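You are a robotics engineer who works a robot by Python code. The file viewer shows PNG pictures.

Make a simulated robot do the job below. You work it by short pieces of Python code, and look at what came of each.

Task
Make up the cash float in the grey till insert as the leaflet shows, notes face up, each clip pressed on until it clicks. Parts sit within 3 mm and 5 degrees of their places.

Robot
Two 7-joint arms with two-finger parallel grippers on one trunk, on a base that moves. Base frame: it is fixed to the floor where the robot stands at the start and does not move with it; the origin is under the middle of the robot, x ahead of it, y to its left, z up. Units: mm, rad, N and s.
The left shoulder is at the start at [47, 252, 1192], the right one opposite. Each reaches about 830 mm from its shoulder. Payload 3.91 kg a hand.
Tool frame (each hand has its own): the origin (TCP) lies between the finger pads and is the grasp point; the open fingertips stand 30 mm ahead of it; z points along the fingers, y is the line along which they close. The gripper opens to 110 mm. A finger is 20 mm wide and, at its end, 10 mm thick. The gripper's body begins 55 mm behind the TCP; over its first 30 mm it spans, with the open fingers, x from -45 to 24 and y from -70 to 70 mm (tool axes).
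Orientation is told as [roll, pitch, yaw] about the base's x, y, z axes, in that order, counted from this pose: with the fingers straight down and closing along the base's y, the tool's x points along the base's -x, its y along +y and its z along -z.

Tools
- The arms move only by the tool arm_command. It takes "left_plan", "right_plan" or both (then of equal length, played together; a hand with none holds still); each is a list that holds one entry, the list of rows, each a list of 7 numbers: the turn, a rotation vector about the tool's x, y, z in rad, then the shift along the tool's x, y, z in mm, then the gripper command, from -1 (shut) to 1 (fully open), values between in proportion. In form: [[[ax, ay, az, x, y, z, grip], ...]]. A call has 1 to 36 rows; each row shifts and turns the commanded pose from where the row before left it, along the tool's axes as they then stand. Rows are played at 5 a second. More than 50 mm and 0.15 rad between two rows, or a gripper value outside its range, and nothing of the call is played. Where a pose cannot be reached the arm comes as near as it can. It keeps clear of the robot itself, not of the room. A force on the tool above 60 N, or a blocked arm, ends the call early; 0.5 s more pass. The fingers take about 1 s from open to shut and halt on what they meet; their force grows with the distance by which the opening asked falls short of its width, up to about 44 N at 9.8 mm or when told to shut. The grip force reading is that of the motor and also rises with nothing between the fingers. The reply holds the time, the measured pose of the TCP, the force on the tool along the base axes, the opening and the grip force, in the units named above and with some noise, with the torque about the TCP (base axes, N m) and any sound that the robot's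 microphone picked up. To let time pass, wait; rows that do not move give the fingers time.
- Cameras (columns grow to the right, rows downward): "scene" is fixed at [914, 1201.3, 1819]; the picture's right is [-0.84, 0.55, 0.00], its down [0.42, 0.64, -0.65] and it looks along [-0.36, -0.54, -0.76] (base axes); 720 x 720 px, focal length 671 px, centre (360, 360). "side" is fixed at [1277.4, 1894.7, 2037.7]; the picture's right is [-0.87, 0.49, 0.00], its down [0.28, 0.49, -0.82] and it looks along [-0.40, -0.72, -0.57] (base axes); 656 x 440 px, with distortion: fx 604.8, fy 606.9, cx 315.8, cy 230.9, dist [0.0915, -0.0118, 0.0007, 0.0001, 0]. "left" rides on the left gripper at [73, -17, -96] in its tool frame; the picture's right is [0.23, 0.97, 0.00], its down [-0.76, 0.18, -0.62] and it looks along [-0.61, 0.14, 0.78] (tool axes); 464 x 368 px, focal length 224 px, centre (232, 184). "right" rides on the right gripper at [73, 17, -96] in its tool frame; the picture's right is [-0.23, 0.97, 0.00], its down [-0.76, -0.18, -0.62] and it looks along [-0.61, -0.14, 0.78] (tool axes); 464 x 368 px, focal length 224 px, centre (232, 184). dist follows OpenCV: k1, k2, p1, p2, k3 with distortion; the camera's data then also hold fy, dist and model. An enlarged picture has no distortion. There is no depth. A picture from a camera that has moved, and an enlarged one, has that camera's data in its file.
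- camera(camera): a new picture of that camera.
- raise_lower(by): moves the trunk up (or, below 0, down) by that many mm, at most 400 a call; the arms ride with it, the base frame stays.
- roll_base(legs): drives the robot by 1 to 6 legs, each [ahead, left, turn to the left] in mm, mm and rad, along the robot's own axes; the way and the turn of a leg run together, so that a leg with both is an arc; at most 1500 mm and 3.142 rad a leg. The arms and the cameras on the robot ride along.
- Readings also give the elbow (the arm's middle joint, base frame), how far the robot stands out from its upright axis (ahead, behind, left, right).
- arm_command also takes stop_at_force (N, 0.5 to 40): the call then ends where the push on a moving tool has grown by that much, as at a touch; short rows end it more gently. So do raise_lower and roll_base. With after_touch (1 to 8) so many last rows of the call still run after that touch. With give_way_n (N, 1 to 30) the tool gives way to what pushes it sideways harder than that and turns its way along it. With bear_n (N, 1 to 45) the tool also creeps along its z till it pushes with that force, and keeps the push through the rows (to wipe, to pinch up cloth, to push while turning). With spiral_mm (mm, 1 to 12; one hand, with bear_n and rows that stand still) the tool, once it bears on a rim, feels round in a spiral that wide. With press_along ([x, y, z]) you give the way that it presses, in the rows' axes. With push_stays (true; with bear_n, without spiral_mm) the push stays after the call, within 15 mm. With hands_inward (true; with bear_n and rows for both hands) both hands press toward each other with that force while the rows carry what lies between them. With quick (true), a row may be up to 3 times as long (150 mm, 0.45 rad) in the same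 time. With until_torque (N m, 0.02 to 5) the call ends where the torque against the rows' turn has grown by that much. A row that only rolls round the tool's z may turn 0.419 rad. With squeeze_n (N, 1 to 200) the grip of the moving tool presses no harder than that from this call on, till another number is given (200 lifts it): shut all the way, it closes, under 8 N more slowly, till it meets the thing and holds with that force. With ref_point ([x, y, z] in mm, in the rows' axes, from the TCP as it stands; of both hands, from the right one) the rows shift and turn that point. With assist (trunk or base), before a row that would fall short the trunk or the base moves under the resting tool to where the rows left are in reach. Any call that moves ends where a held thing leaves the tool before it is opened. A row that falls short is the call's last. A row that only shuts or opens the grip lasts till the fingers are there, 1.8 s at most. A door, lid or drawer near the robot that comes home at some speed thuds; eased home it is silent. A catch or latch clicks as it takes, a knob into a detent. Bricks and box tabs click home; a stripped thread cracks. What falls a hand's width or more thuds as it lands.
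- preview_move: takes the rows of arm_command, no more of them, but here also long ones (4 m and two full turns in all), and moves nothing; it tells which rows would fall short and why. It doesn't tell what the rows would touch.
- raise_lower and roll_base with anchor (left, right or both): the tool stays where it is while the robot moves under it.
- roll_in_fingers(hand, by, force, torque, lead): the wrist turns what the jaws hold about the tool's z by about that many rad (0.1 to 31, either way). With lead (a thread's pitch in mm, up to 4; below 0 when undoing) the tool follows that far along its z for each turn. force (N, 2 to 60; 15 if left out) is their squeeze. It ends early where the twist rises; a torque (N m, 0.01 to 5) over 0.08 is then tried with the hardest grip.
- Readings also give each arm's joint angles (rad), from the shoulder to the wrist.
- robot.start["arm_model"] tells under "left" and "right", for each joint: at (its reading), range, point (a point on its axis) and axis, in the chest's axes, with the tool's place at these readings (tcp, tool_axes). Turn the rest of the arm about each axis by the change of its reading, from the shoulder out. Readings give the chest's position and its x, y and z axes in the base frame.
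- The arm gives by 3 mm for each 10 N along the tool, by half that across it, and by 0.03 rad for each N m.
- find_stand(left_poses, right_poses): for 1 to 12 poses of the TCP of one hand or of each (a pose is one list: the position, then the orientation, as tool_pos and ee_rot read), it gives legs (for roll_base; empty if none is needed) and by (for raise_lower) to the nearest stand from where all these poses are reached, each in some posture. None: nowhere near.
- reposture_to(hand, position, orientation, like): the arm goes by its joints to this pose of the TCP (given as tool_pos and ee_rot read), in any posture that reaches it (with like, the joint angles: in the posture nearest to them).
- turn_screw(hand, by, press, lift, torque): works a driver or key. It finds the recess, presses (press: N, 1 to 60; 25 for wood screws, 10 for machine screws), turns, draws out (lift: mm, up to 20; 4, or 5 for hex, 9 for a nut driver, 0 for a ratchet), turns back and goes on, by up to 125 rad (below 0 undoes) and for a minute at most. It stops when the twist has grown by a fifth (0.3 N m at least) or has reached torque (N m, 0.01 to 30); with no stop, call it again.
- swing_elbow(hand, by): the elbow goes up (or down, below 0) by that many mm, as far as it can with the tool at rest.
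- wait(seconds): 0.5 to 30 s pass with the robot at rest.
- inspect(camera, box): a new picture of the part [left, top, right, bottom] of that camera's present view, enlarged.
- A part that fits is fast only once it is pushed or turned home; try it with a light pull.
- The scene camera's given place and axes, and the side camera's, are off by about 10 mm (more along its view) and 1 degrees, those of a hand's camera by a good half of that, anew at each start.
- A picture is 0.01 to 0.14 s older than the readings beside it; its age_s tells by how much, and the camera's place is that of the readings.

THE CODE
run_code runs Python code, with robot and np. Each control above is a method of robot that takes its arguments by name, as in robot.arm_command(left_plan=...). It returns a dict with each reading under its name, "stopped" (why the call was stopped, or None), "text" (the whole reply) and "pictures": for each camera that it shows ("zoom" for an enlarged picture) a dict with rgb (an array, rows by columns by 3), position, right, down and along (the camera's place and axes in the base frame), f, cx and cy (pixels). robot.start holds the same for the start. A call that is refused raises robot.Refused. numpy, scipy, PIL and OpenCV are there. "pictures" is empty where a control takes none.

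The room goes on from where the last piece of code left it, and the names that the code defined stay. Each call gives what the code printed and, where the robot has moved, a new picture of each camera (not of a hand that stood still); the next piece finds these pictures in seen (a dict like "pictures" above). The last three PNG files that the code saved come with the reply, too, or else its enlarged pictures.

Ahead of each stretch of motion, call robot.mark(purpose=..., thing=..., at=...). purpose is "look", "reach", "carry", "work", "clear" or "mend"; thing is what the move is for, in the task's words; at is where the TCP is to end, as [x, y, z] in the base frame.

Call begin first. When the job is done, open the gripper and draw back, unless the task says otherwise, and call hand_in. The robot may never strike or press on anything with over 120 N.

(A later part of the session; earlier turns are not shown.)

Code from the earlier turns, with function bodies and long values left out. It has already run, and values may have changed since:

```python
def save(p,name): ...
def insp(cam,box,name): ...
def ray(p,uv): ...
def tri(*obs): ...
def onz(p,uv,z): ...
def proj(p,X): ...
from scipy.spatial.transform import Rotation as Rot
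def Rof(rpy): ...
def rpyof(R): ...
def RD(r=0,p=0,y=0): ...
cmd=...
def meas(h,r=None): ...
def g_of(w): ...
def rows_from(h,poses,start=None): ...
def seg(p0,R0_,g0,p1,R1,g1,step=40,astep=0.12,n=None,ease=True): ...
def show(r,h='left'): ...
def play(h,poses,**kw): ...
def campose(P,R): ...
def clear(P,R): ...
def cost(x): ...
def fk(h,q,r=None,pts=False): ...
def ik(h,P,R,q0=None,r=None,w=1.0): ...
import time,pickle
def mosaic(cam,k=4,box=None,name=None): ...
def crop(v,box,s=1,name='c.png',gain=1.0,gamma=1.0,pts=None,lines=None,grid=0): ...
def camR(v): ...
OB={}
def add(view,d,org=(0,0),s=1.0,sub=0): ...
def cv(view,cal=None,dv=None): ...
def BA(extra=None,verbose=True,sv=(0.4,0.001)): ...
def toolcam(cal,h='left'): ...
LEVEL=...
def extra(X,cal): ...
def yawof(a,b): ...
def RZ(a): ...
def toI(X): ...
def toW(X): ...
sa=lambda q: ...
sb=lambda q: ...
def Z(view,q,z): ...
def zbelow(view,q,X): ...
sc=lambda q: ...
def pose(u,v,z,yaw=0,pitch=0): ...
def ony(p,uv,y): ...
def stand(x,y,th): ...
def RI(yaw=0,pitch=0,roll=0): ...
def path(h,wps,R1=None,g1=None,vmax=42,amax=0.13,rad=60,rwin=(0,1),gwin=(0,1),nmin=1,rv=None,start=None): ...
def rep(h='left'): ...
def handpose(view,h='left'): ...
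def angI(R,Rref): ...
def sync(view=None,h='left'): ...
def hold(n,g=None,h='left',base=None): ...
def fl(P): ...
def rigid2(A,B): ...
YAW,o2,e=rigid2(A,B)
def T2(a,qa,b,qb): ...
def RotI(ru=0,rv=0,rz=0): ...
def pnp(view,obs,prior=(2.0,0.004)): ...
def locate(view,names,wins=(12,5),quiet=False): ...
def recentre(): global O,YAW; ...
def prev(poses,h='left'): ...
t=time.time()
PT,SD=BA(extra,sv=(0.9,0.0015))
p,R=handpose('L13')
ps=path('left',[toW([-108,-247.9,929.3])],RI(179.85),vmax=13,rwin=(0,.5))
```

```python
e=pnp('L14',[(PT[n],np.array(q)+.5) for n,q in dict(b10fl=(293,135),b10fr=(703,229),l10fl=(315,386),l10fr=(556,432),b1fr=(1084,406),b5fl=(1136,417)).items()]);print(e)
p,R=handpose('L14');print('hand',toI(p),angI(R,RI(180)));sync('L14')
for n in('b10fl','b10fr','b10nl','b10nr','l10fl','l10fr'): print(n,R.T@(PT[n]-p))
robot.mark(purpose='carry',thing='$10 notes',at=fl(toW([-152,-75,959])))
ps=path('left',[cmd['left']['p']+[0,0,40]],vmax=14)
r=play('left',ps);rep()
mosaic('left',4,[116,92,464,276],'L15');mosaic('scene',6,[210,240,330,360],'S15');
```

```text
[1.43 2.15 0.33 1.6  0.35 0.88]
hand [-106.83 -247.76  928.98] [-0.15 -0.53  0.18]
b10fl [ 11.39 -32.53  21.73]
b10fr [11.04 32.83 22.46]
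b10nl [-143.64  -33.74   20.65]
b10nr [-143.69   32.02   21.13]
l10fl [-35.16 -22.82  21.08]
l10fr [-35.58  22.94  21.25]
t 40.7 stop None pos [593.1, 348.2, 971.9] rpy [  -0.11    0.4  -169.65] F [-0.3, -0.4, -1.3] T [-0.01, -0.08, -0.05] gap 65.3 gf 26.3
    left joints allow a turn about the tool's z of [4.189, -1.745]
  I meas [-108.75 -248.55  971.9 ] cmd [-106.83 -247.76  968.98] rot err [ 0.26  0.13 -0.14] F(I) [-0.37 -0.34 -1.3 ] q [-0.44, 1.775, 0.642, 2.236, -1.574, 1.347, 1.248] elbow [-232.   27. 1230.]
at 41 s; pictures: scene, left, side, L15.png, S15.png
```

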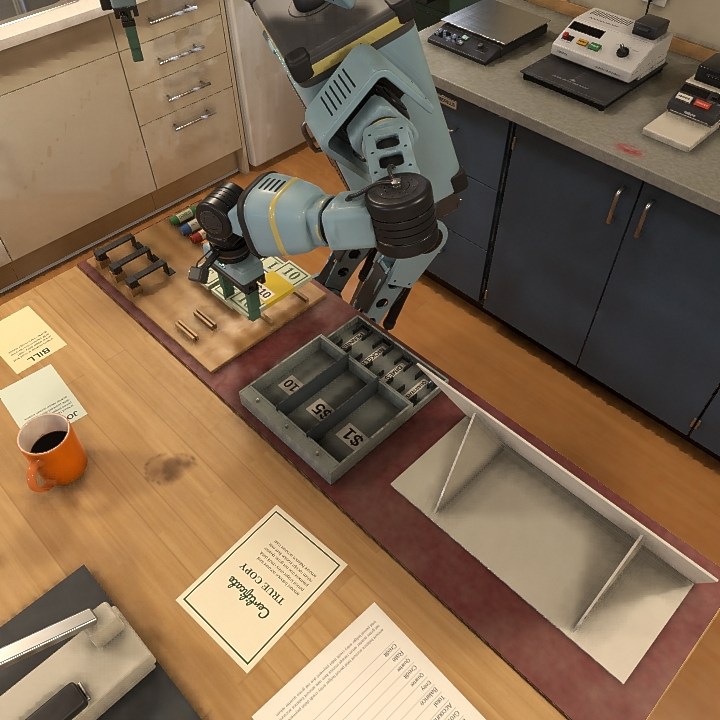

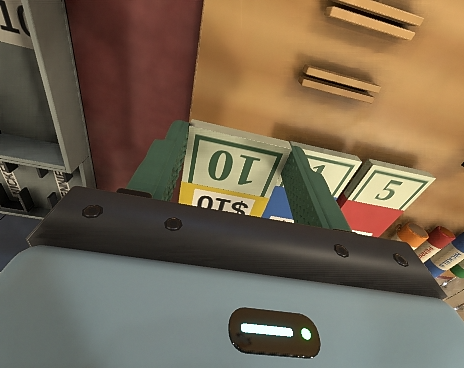

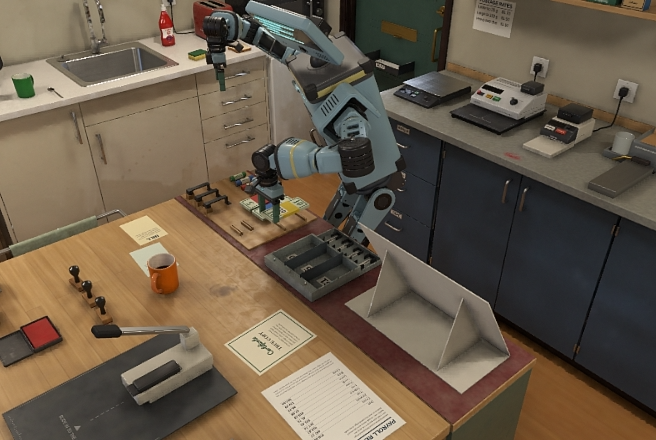

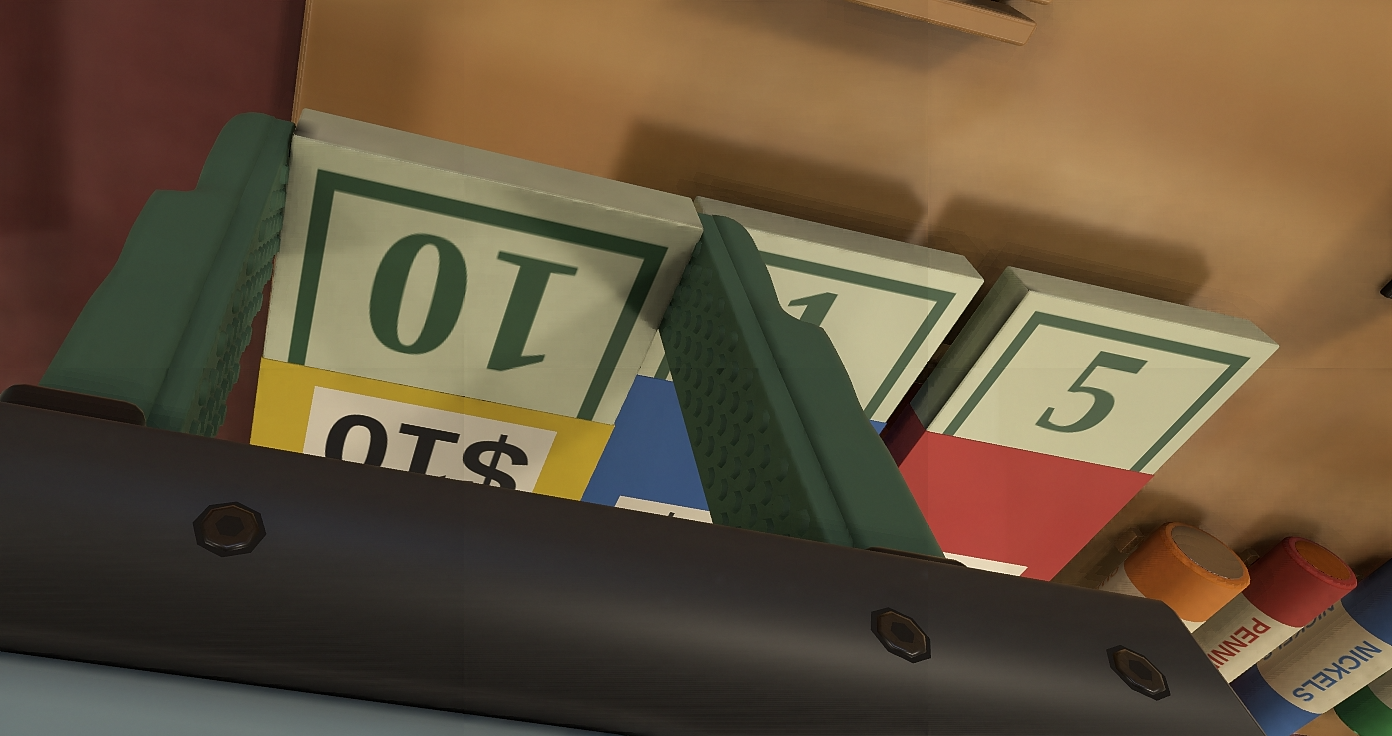

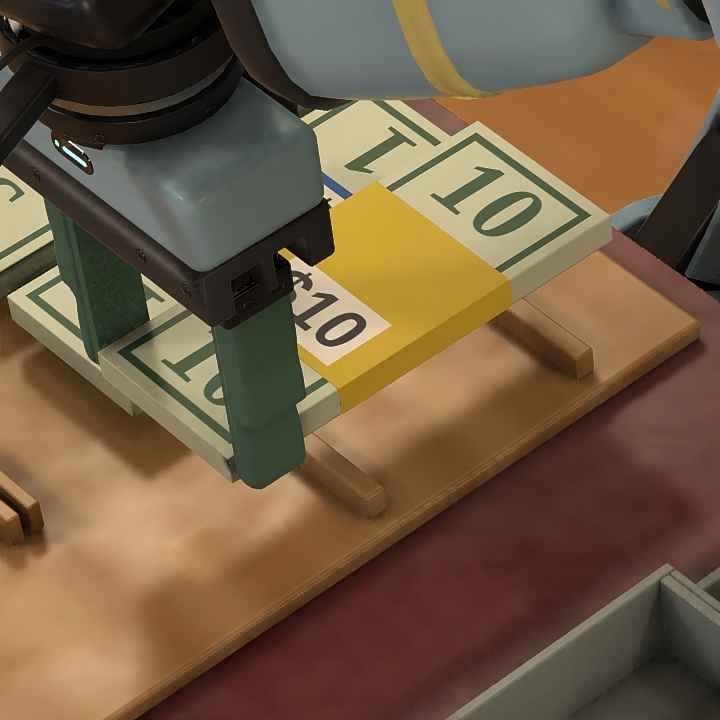

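```python
def path2(h,wps,Rf,g1=None,vmax=42,amax=0.142,rad=60,gwin=(0,1),nmin=1):
    """like path, with the orientation given as a function of progress; the start's small error fades out"""
    E=Rot.from_matrix(cmd[h]['R']@Rf(0).T).as_rotvec();p0=cmd[h]['p']
    for n in range(nmin,60):
        ps=path(h,wps,None,g1,vmax=vmax,rad=rad,gwin=gwin,nmin=n);n=len(ps)
        k=np.arange(1,n+1);v=np.minimum(1,np.minimum(k,n+1-k)/3.);s=np.cumsum(v)/v.sum()
        out=[(P,Rot.from_rotvec(E*(1-t)).as_matrix()@Rf(t),g) for (P,_,g),t in zip(ps,s)]
        if max(np.linalg.norm(r[:3]) for r in rows_from(h,out))<=amax: return out
win=lambda s,a,b:float(np.clip((s-a)/(b-a),0,1))
sm=lambda s,a,b:(lambda t:t*t*(3-2*t))(win(s,a,b))
TH=19.3
ps=path2('left',[toW([-110,-225,1005]),toW([-130,-130,1016]),toW([-144,-75,1012])],lambda s:RI(180*(1-s),TH*sm(s,0.45,1)),rad=40)
prev(ps)
BC=np.array([[x,y,z] for x in(12,-143.5) for y in(-33,33) for z in(22,32)])
print([round(min((P+R@c)[2] for c in BC)) for P,R,g in ps])
r=play('left',ps);rep()
mosaic('left',4,[0,0,464,276],'L16');mosaic('scene',6,[230,300,470,420],'S16');
```

```text
26 every row is in reach
[938, 942, 949, 955, 960, 965, 969, 972, 974, 976, 977, 978, 978, 977, 974, 970, 966, 961, 956, 951, 946, 942, 938, 936, 935, 934]
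t 46.4 stop None pos [529.9, 511.1, 1015.2] rpy [ 0.23 20.   10.26] F [0.0, 0.7, -0.8] T [-0.01, 0.06, 0.01] gap 65.3 gf 26.2
    left joints allow a turn about the tool's z of [0.524, -5.411]
  I meas [-141.77  -76.96 1015.2 ] cmd [-144.  -75. 1012.] rot err [ 0.22  0.7  -0.14] F(I) [ 0.13  0.69 -0.8 ] q [-0.609, 1.318, 1.08, 1.993, -1.438, 1.997, -2.435] elbow [-336.   85. 1153.]
at 46 s; pictures: scene, left, side, L16.png, S16.png
```

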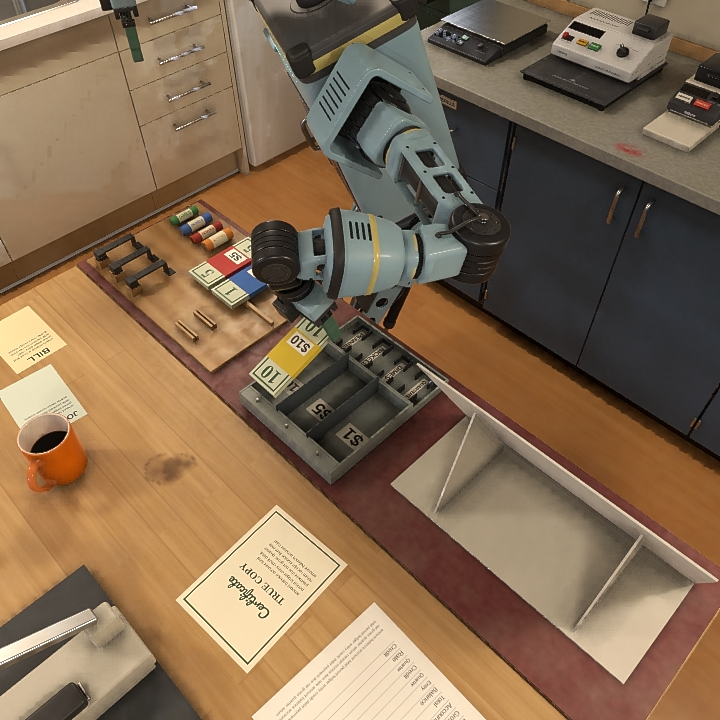

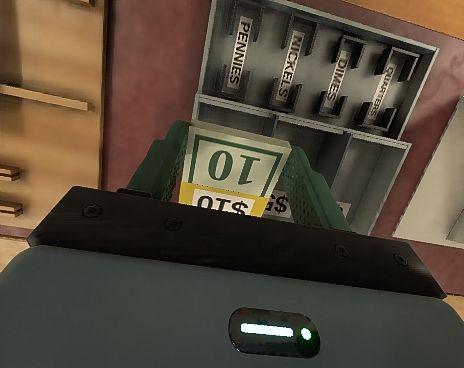

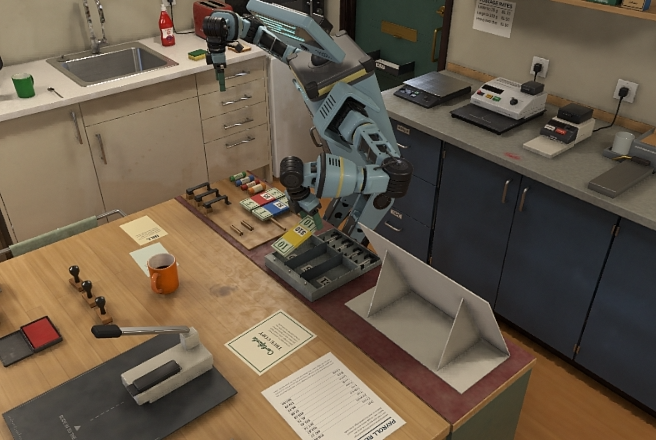

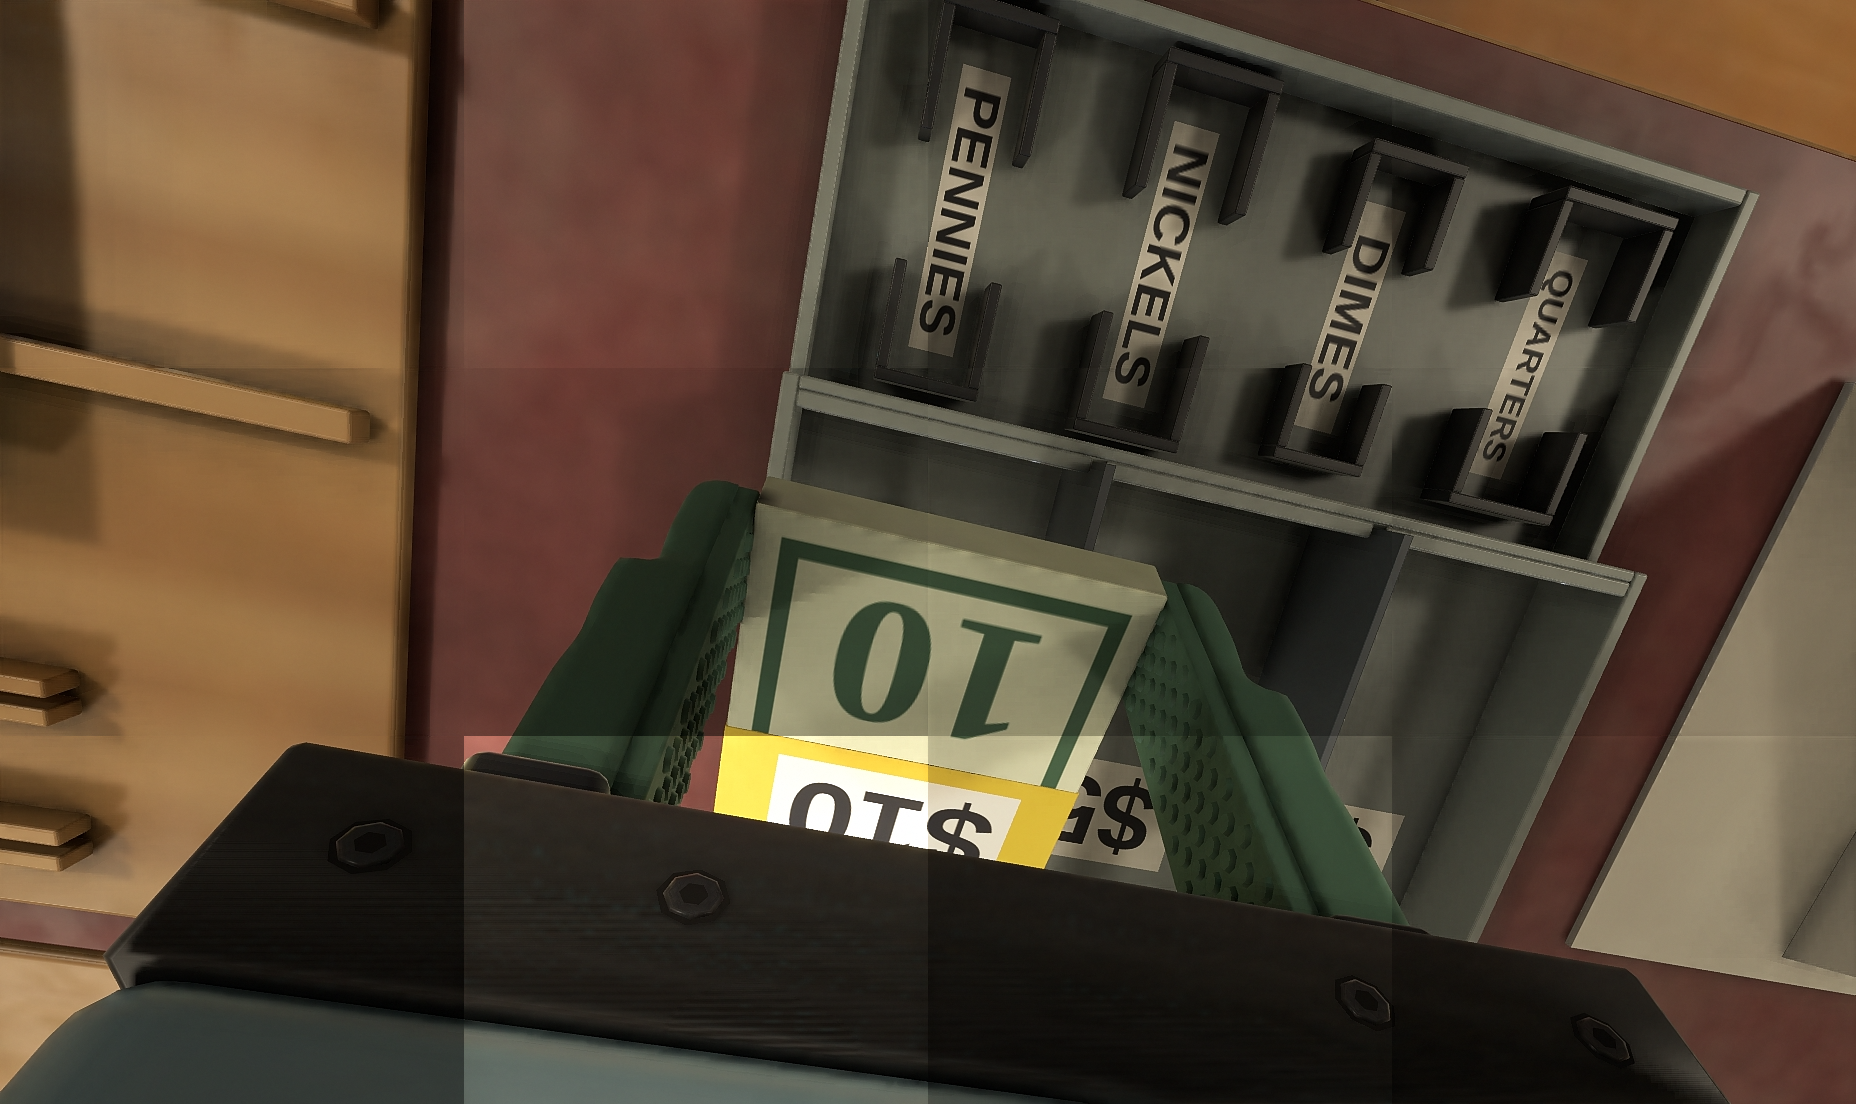

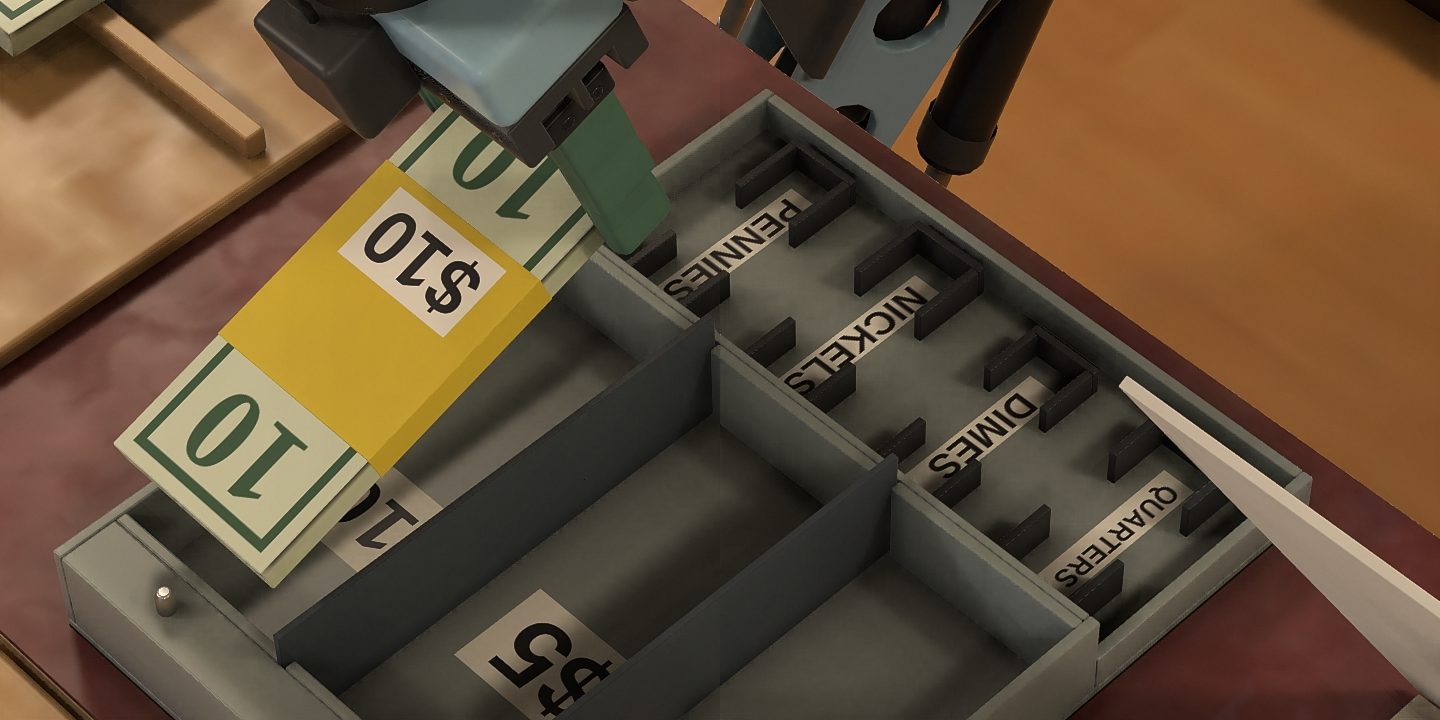

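```python
add('L16',dict(kpnr=(962,64),kpnl=(1011,77),kpfl=(953,357),kpfr=(908,347),knnr=(1174,121),knnl=(1220,134),knfl=(1146,409),knfr=(1103,399),kdnl=(1404,210),kdfl=(1334,432),kqnl=(1587,260),i5fl=(1160,872),i1nl=(1404,816)),sub=4)
add('L16',dict(nnr=(783,371),nnl=(1647,575),cnl=(1759,194),stand=(1571,947)))
add('S16',dict(kpnr=(792,187),kpnl=(812,202),knnr=(917,275),knnl=(937,290),kdnl=(1050,391),kqnl=(1187,487)),sub=4)
add('L0',dict(kpfl=(1172,584),kpfr=(1136,582),kpnr=(1166,444),kpnl=(1202,446),knnr=(1295,447),knnl=(1331,449)),sub=3)
LEVEL[0]+=['kpnr','kpnl','kpfl','kpfr','knnr','knnl','knfl','knfr','kdnl','kdfl','kqnl']
PT,SD=BA(extra,sv=(0.9,0.0015));recentre()
for n in PT:
    if n[0] in 'kn': print(n,toI(PT[n]))
p,R=handpose('L16');print('hand',toI(p),angI(R,RI(0,TH)))
BT=np.array([[11.7,-32.8,22.1],[11.7,32.8,22.1],[-143.4,-32.8,21.3],[-143.4,32.8,21.3],[-143.4,32.8,31.3]])
print('pred',[toI(p+R@c) for c in BT],proj(cv('S16'),p+BT@R.T))
for q in[(114,443),(264,577),(274,588)]: print(q)
```

```text
left [-3.34  5.05 -5.52] [ 0.1  -0.14 -0.36] sd [0.28 0.29 0.41] [0.07 0.07 0.07]
right [-2.96 -2.65 -4.69] [-0.31  0.16 -0.43] sd [0.4  0.42 0.46] [0.13 0.12 0.09]
scene [ 9.07  1.15 -7.53] [0.1  0.42 1.33] sd [1.8  1.45 1.61] [0.07 0.08 0.07]
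L0 rms 2.23 dv [0.25 0.21 0.29] [0.95 0.97 0.54] [('b1nl', 3.4), ('kpnr', 3.3), ('kpnl', 4.6), ('kpfl', 6.9), ('knnr', 3.7), ('knnl', 4.9)]
L13 rms 0.64 dv [ 0.46 -1.66  0.05] [ 0.46  1.98 -0.89] []
L16 rms 1.3 dv [ 0.11 -0.52 -0.63] [ 1.88 -0.82  1.6 ] [('nnr', 2.3)]
L1b rms 1.13 dv [-1.03 -1.01 -1.45] [-0.3  -1.9  -0.14] []
L3 rms 0.79 dv [1.08 0.3  0.98] [ 0.72 -0.16 -3.54] []
L4 rms 0.77 dv [-0.35 -0.54 -0.09] [-0.85  0.82  1.62] []
L5 rms 0.8 dv [-0.45  0.28 -1.41] [-0.36 -0.49 -0.14] [('pin5', 2.4)]
L7 rms 0.29 dv [ 0.18 -0.11 -0.59] [-0.81  0.6  -0.07] []
L8 rms 0.82 dv [ 0.75 -0.87 -0.93] [-1.37 -0.92 -0.23] []
L9 rms 1.02 dv [-0.22 -0.1   0.24] [1.99 0.47 0.03] [('pin5', 3.0)]
R0 rms 1.14 dv [ 0.91 -0.17 -0.23] [-0.17 -0.18 -1.12] [('l1fr', 3.0), ('d2l', 2.4)]
R2 rms 0.81 dv [ 0.82  0.34 -0.89] [0.11 0.96 1.56] []
S0 rms 1.17 dv [-0. -0.  0.] [ 0. -0. -0.] [('cnl', 2.6), ('nnr', 3.6), ('l10fr', 2.4), ('l5nl', 2.7), ('b1nl', 2.5)]
S16 rms 2.76 dv [ 0.  0. -0.] [-0.  0.  0.] [('kpnl', 3.4), ('knnl', 3.5), ('kdnl', 3.4)]
frame 10.332485127900464 [655.76 612.37   0.  ] 0.1711000727438048
nnr [-182.46 -114.78  913.49]
nnl [-182.54  115.05  913.43]
nfl [  8.4  115.7  913.65]
nfr [   9.65 -114.67  913.53]
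kpnr [-260.68  -87.34  882.08]
kpnl [-260.47  -75.6   882.49]
kpfl [-196.7   -75.07  882.39]
kpfr [-196.77  -87.41  882.29]
knnr [-261.85  -33.41  881.87]
knnl [-261.72  -21.75  882.47]
kdnl [-256.78   31.06  882.58]
kqnl [-257.62   85.44  882.61]
hand [-142.27  -76.82 1015.17] [ 0.18  0.61 -0.26]
pred [array([-160.95, -109.48,  998.27]), array([-160.64,  -43.88,  998.47]), array([ -14.84, -109.99,  946.21]), array([-14.54, -44.39, 946.42]), array([-17.94, -44.34, 937.01])] [[488.83  52.37]
 [643.98 168.28]
 [116.06 442.08]
 [264.52 571.66]
 [277.66 585.6 ]]
(114, 443)
(264, 577)
(274, 588)
at 46 s; pictures: none, as the robot has not moved
```

```python
for n in list(OB):
    if n[0]=='k': OB[n].pop('L0',None)
PT,SD=BA(extra,sv=(0.9,0.0015),verbose=False);recentre()
p,R=handpose('L16');print('hand',toI(p),angI(R,RI(0,TH)))
q=proj(cv('S16'),p+BT@R.T);print('pred',[toI(p+R@c) for c in BT],q)
crop('S16',[90,400,330,680],4,'a.png',gamma=0.7,grid=20,pts=q)
ks=[n for n in PT if n[0]=='k']
crop('S16',[740,140,1220,520],3,'b.png',gamma=0.7,grid=20,pts=proj(cv('S16'),np.array([PT[n] for n in ks])))
```

```text
frame 10.337989153280478 [655.81 612.44   0.  ] 0.19563430149123917
hand [-142.18  -76.84 1014.95] [ 0.22  0.58 -0.25]
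pred [array([-160.84, -109.5 ,  998.02]), array([-160.56,  -43.9 ,  998.27]), array([ -14.71, -109.93,  946.03]), array([-14.43, -44.33, 946.29]), array([-17.83, -44.28, 936.88])] [[488.54  53.29]
 [643.73 169.09]
 [115.69 443.31]
 [264.18 572.83]
 [277.35 586.79]]
at 46 s; pictures: a.png, b.png
```

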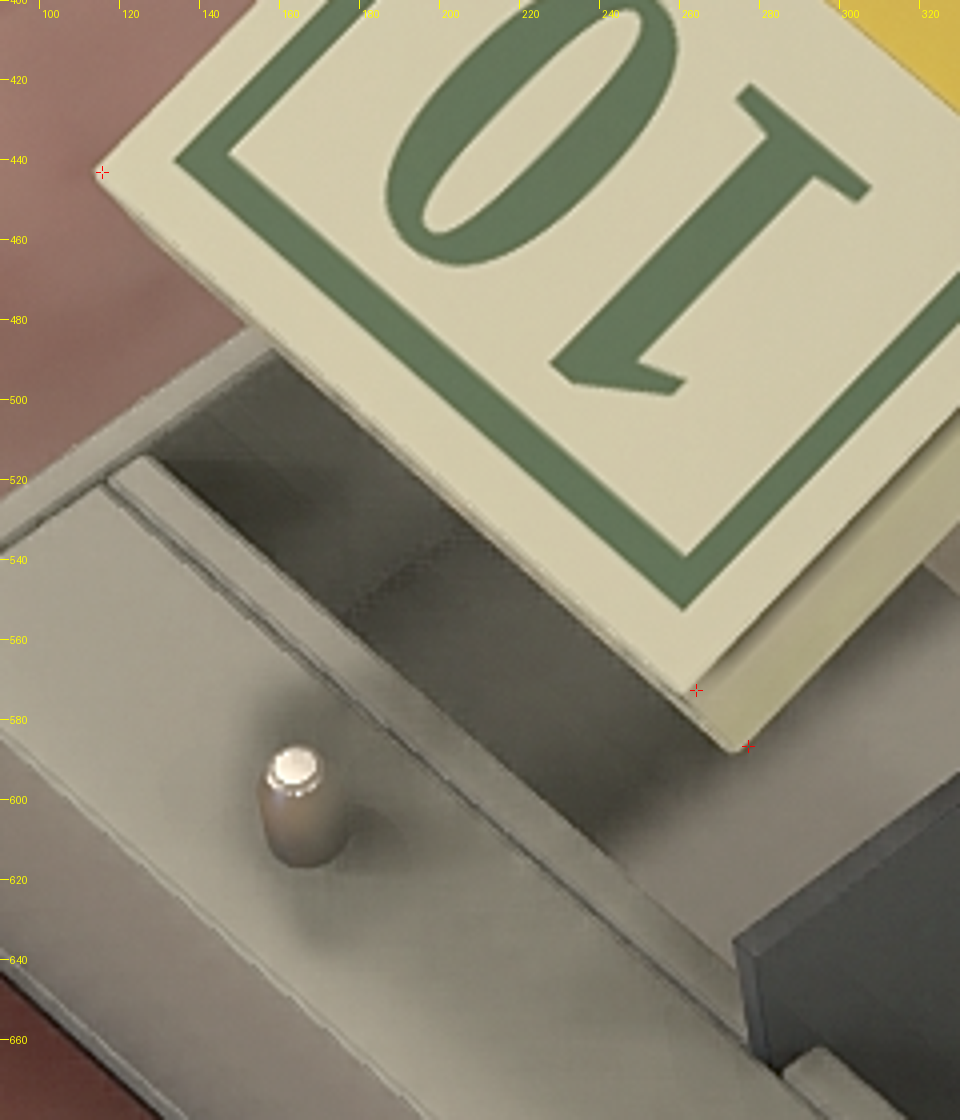

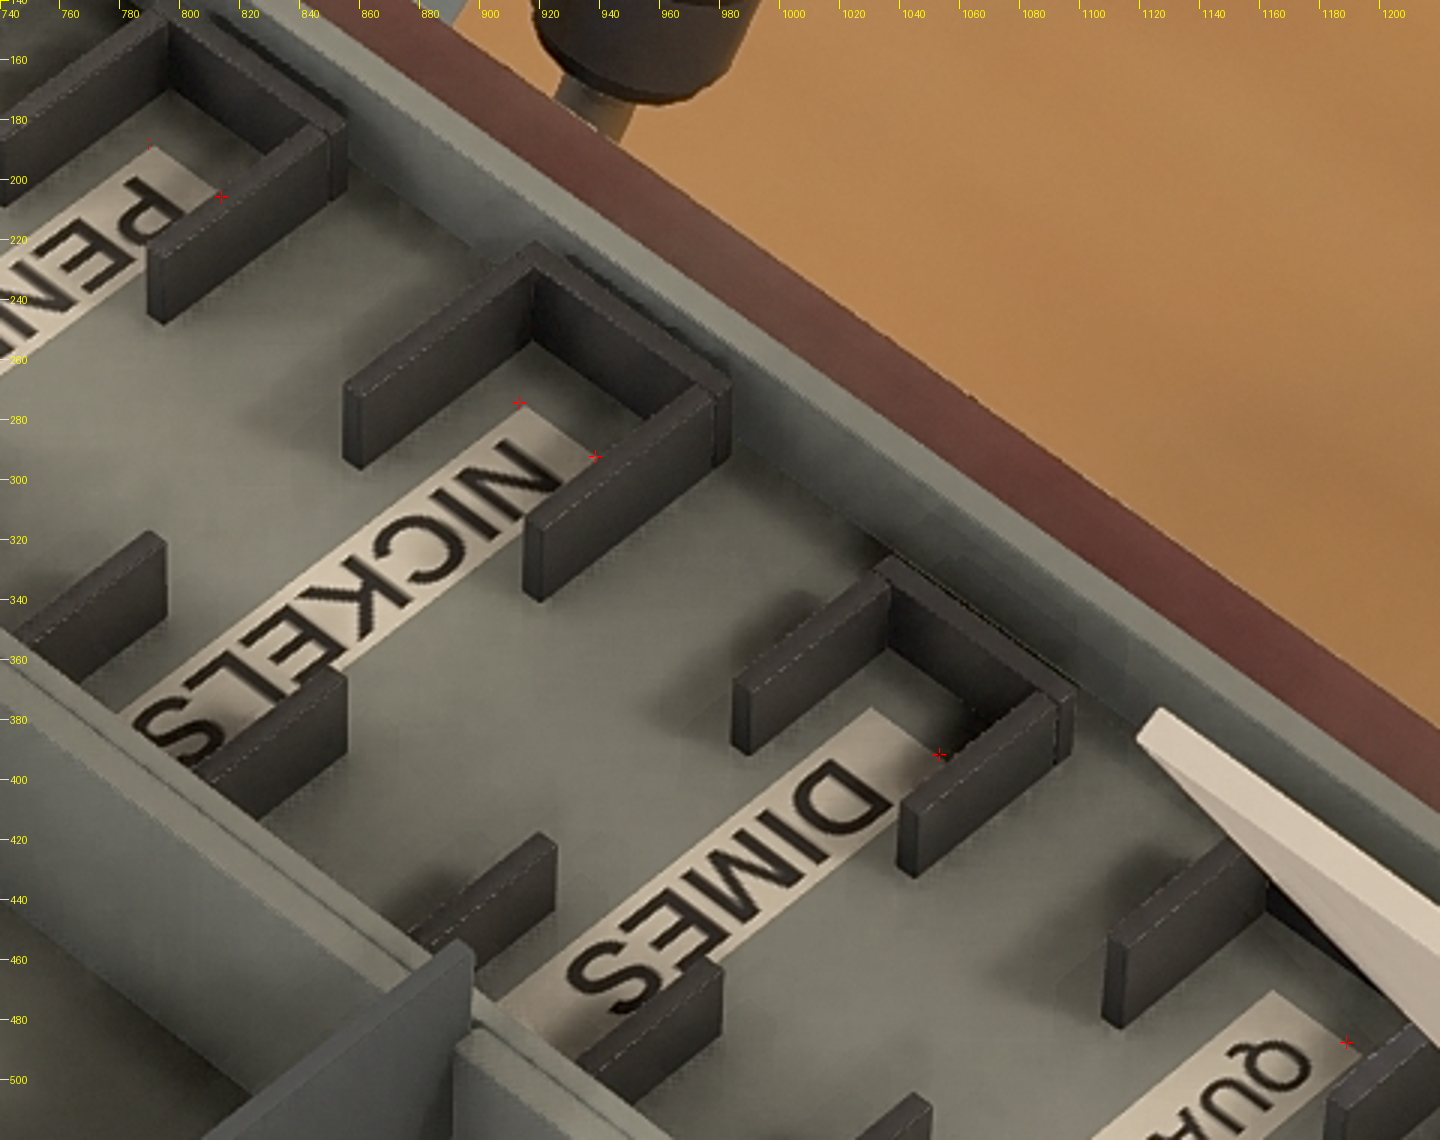

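```python
for n in('kpnl','knnl','kdnl','kqnl'): OB[n].pop('S16',None)
PT,SD=BA(extra,sv=(0.9,0.0015),verbose=False);recentre()
for n in('kpnl','knnl','kdnl','kqnl','kpfl','kpfr','knfl','knfr','kdfl'): PT[n]=onz(cv('L16'),OB[n]['L16'],PT['i5fl'][2]);print(n,toI(PT[n]))
sync('L16');print(toI(cmd['left']['p']))
Rt=RI(0,19.6);zf=PT['i5fl'][2]
top=RZ(YAW).T@Rt@np.array([-144.0,0,21.3]);bot=RZ(YAW).T@Rt@np.array([-144.0,0,31.3])
Pt=np.array([-15.9-top[0],-75,zf-bot[2]]);print(Pt,zf)
ps=path('left',[toW(Pt+[0,0,44]),toW(Pt+[0,0,2])],Rt,vmax=10,rad=6,rwin=(0,.25))
prev(ps)
r=play('left',ps,stop_at_force=3);rep()
mosaic('left',4,[116,0,464,276],'L17');mosaic('scene',6,[230,320,350,440],'S17');
```

```text
frame 10.326068179851772 [655.63 612.3    0.  ] 0.1878175843467531
kpnl [-260.45  -74.91  882.3 ]
knnl [-261.54  -20.96  882.3 ]
kdnl [-256.93   32.33  882.3 ]
kqnl [-257.7   86.8  882.3]
kpfl [-196.66  -74.82  882.3 ]
kpfr [-196.69  -86.83  882.3 ]
knfl [-195.52  -20.19  882.3 ]
knfr [-195.75  -32.93  882.3 ]
kdfl [-201.33   33.81  882.3 ]
[-141.93  -76.46 1014.94]
[-144.41  -75.    960.09] 882.3028950982805
8 every row is in reach
t 49.1 stop None pos [526.5, 512.5, 962.2] rpy [-0.23 19.48 10.2 ] F [-0.3, -0.1, -1.8] T [-0.01, 0.1, -0.02] gap 65.3 gf 26.2
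    left joints allow a turn about the tool's z of [0.524, -5.411]
  I meas [-144.93  -75.04  962.2 ] cmd [-144.41  -75.    962.09] rot err [-0.22 -0.12 -0.05] F(I) [-0.31 -0.04 -1.8 ] q [-0.642, 1.295, 0.955, 1.991, -1.52, 1.85, -2.478] elbow [-345.   82. 1143.]
at 49 s; pictures: scene, left, side, L17.png, S17.png
```

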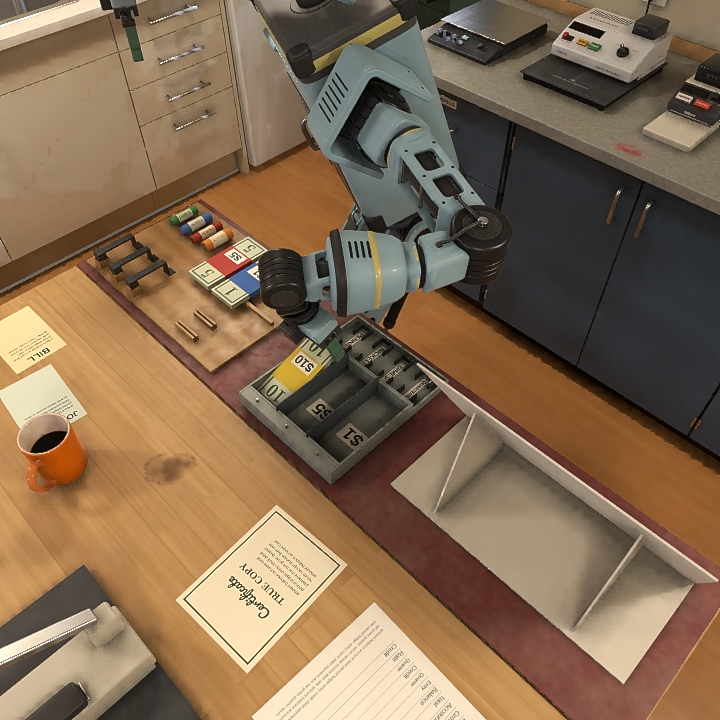

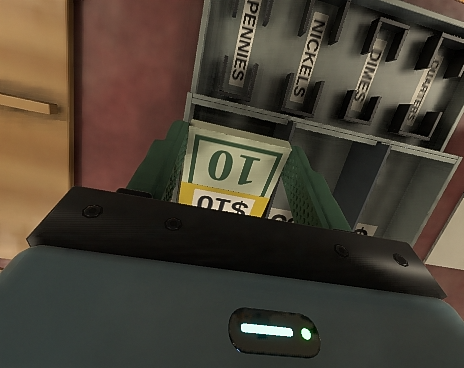

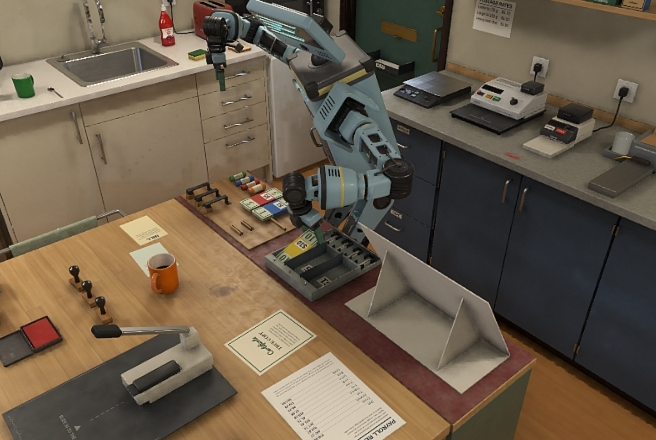

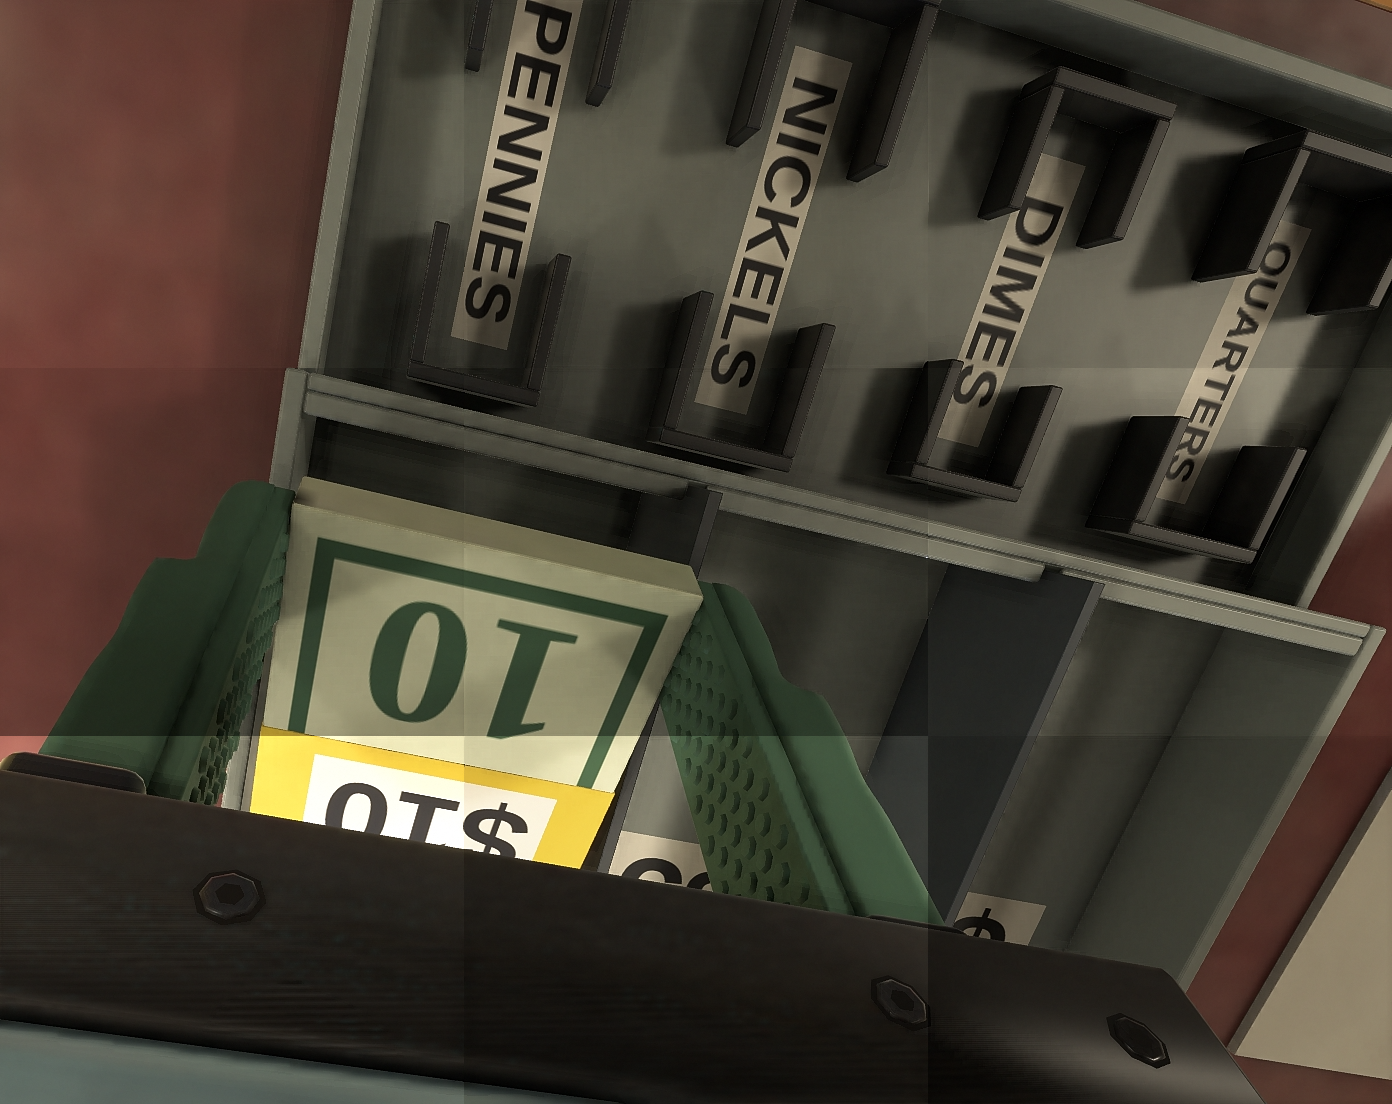

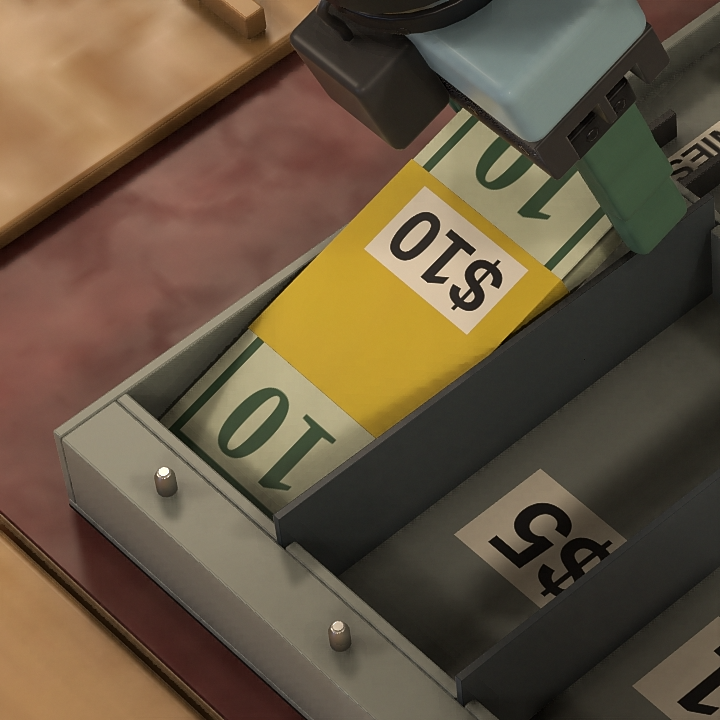

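```python
o=dict(kpfl=(507,350),kpfr=(451,338),knnr=(796,46),knnl=(852,62),knfl=(746,415),knfr=(695,403),kdnl=(1084,165),kdfl=(976,448),kqnl=(1311,228),i1nl=(1046,906),nnr=(286,368),nnl=(1386,628))
e=pnp('L17',[(PT[n],np.array(q)+.5) for n,q in o.items()]);print(e)
p,R=handpose('L17');print('hand',toI(p),angI(R,Rt))
print([toI(p+R@c) for c in BT])
```

```text
[0.46 2.2  0.79 1.25 3.19 1.69 1.31 6.77 0.99 0.34 1.81 2.08]
hand [-145.13  -74.73  962.48] [-0.15  0.01 -0.21]
[array([-163.69, -107.5 ,  945.68]), array([-163.45,  -41.9 ,  945.51]), array([ -17.32, -108.17,  894.37]), array([-17.09, -42.57, 894.2 ]), array([-20.44, -42.58, 884.78])]
at 49 s; pictures: none, as the robot has not moved
```

```python
sync('L17')
r=play('left',[(toW([-144.6,-74.7,z]),cmd['left']['R'],-1) for z in(961,960)],stop_at_force=2.5);rep()
robot.mark(purpose='clear',thing='$10 notes',at=fl(toW([-144.6,-74.7,985])))
r=play('left',hold(1,g_of(75)));rep()
mosaic('left',4,[116,0,464,276],'L18');mosaic('scene',6,[230,320,350,440],'S18');
```

```text
t 50.2 stop stopped in row 2 (left hand): the force on the tool changed by as much as was asked; the commanded pose now lies on the row's line, as far along as the tool got pos [526.9, 511.2, 961.6] rpy [-0.23 19.48 10.2 ] F [0.2, -0.5, -1.2] T [-0.01, 0.08, 0.01] gap 65.3 gf 26.2
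    left joints allow a turn about the tool's z of [0.524, -5.411]
    stopped in row 2 (left hand) the force on the tool changed by as much as was asked; the commanded pose now lies on the row's line, as far along as the tool got
  I meas [-144.77  -76.39  961.6 ] cmd [-144.6  -74.7  960. ] rot err [-0.07 -0.13  0.16] F(I) [ 0.11 -0.53 -1.2 ] q [-0.642, 1.297, 0.949, 1.99, -1.522, 1.845, -2.478] elbow [-345.   82. 1143.]
t 50.7 stop None pos [527.0, 511.3, 961.6] rpy [-0.11 19.48 10.2 ] F [0.2, 0.0, -0.5] T [0.0, -0.01, 0.0] gap 75.6 gf 0.1
    left joints allow a turn about the tool's z of [0.524, -5.411]
  I meas [-144.65  -76.31  961.6 ] cmd [-144.6  -74.7  960. ] rot err [ 0.04 -0.13  0.12] F(I) [ 0.2  -0.04 -0.5 ] q [-0.642, 1.297, 0.949, 1.99, -1.522, 1.845, -2.48] elbow [-346.   85. 1143.]
at 51 s; pictures: scene, left, side, L18.png, S18.png
```

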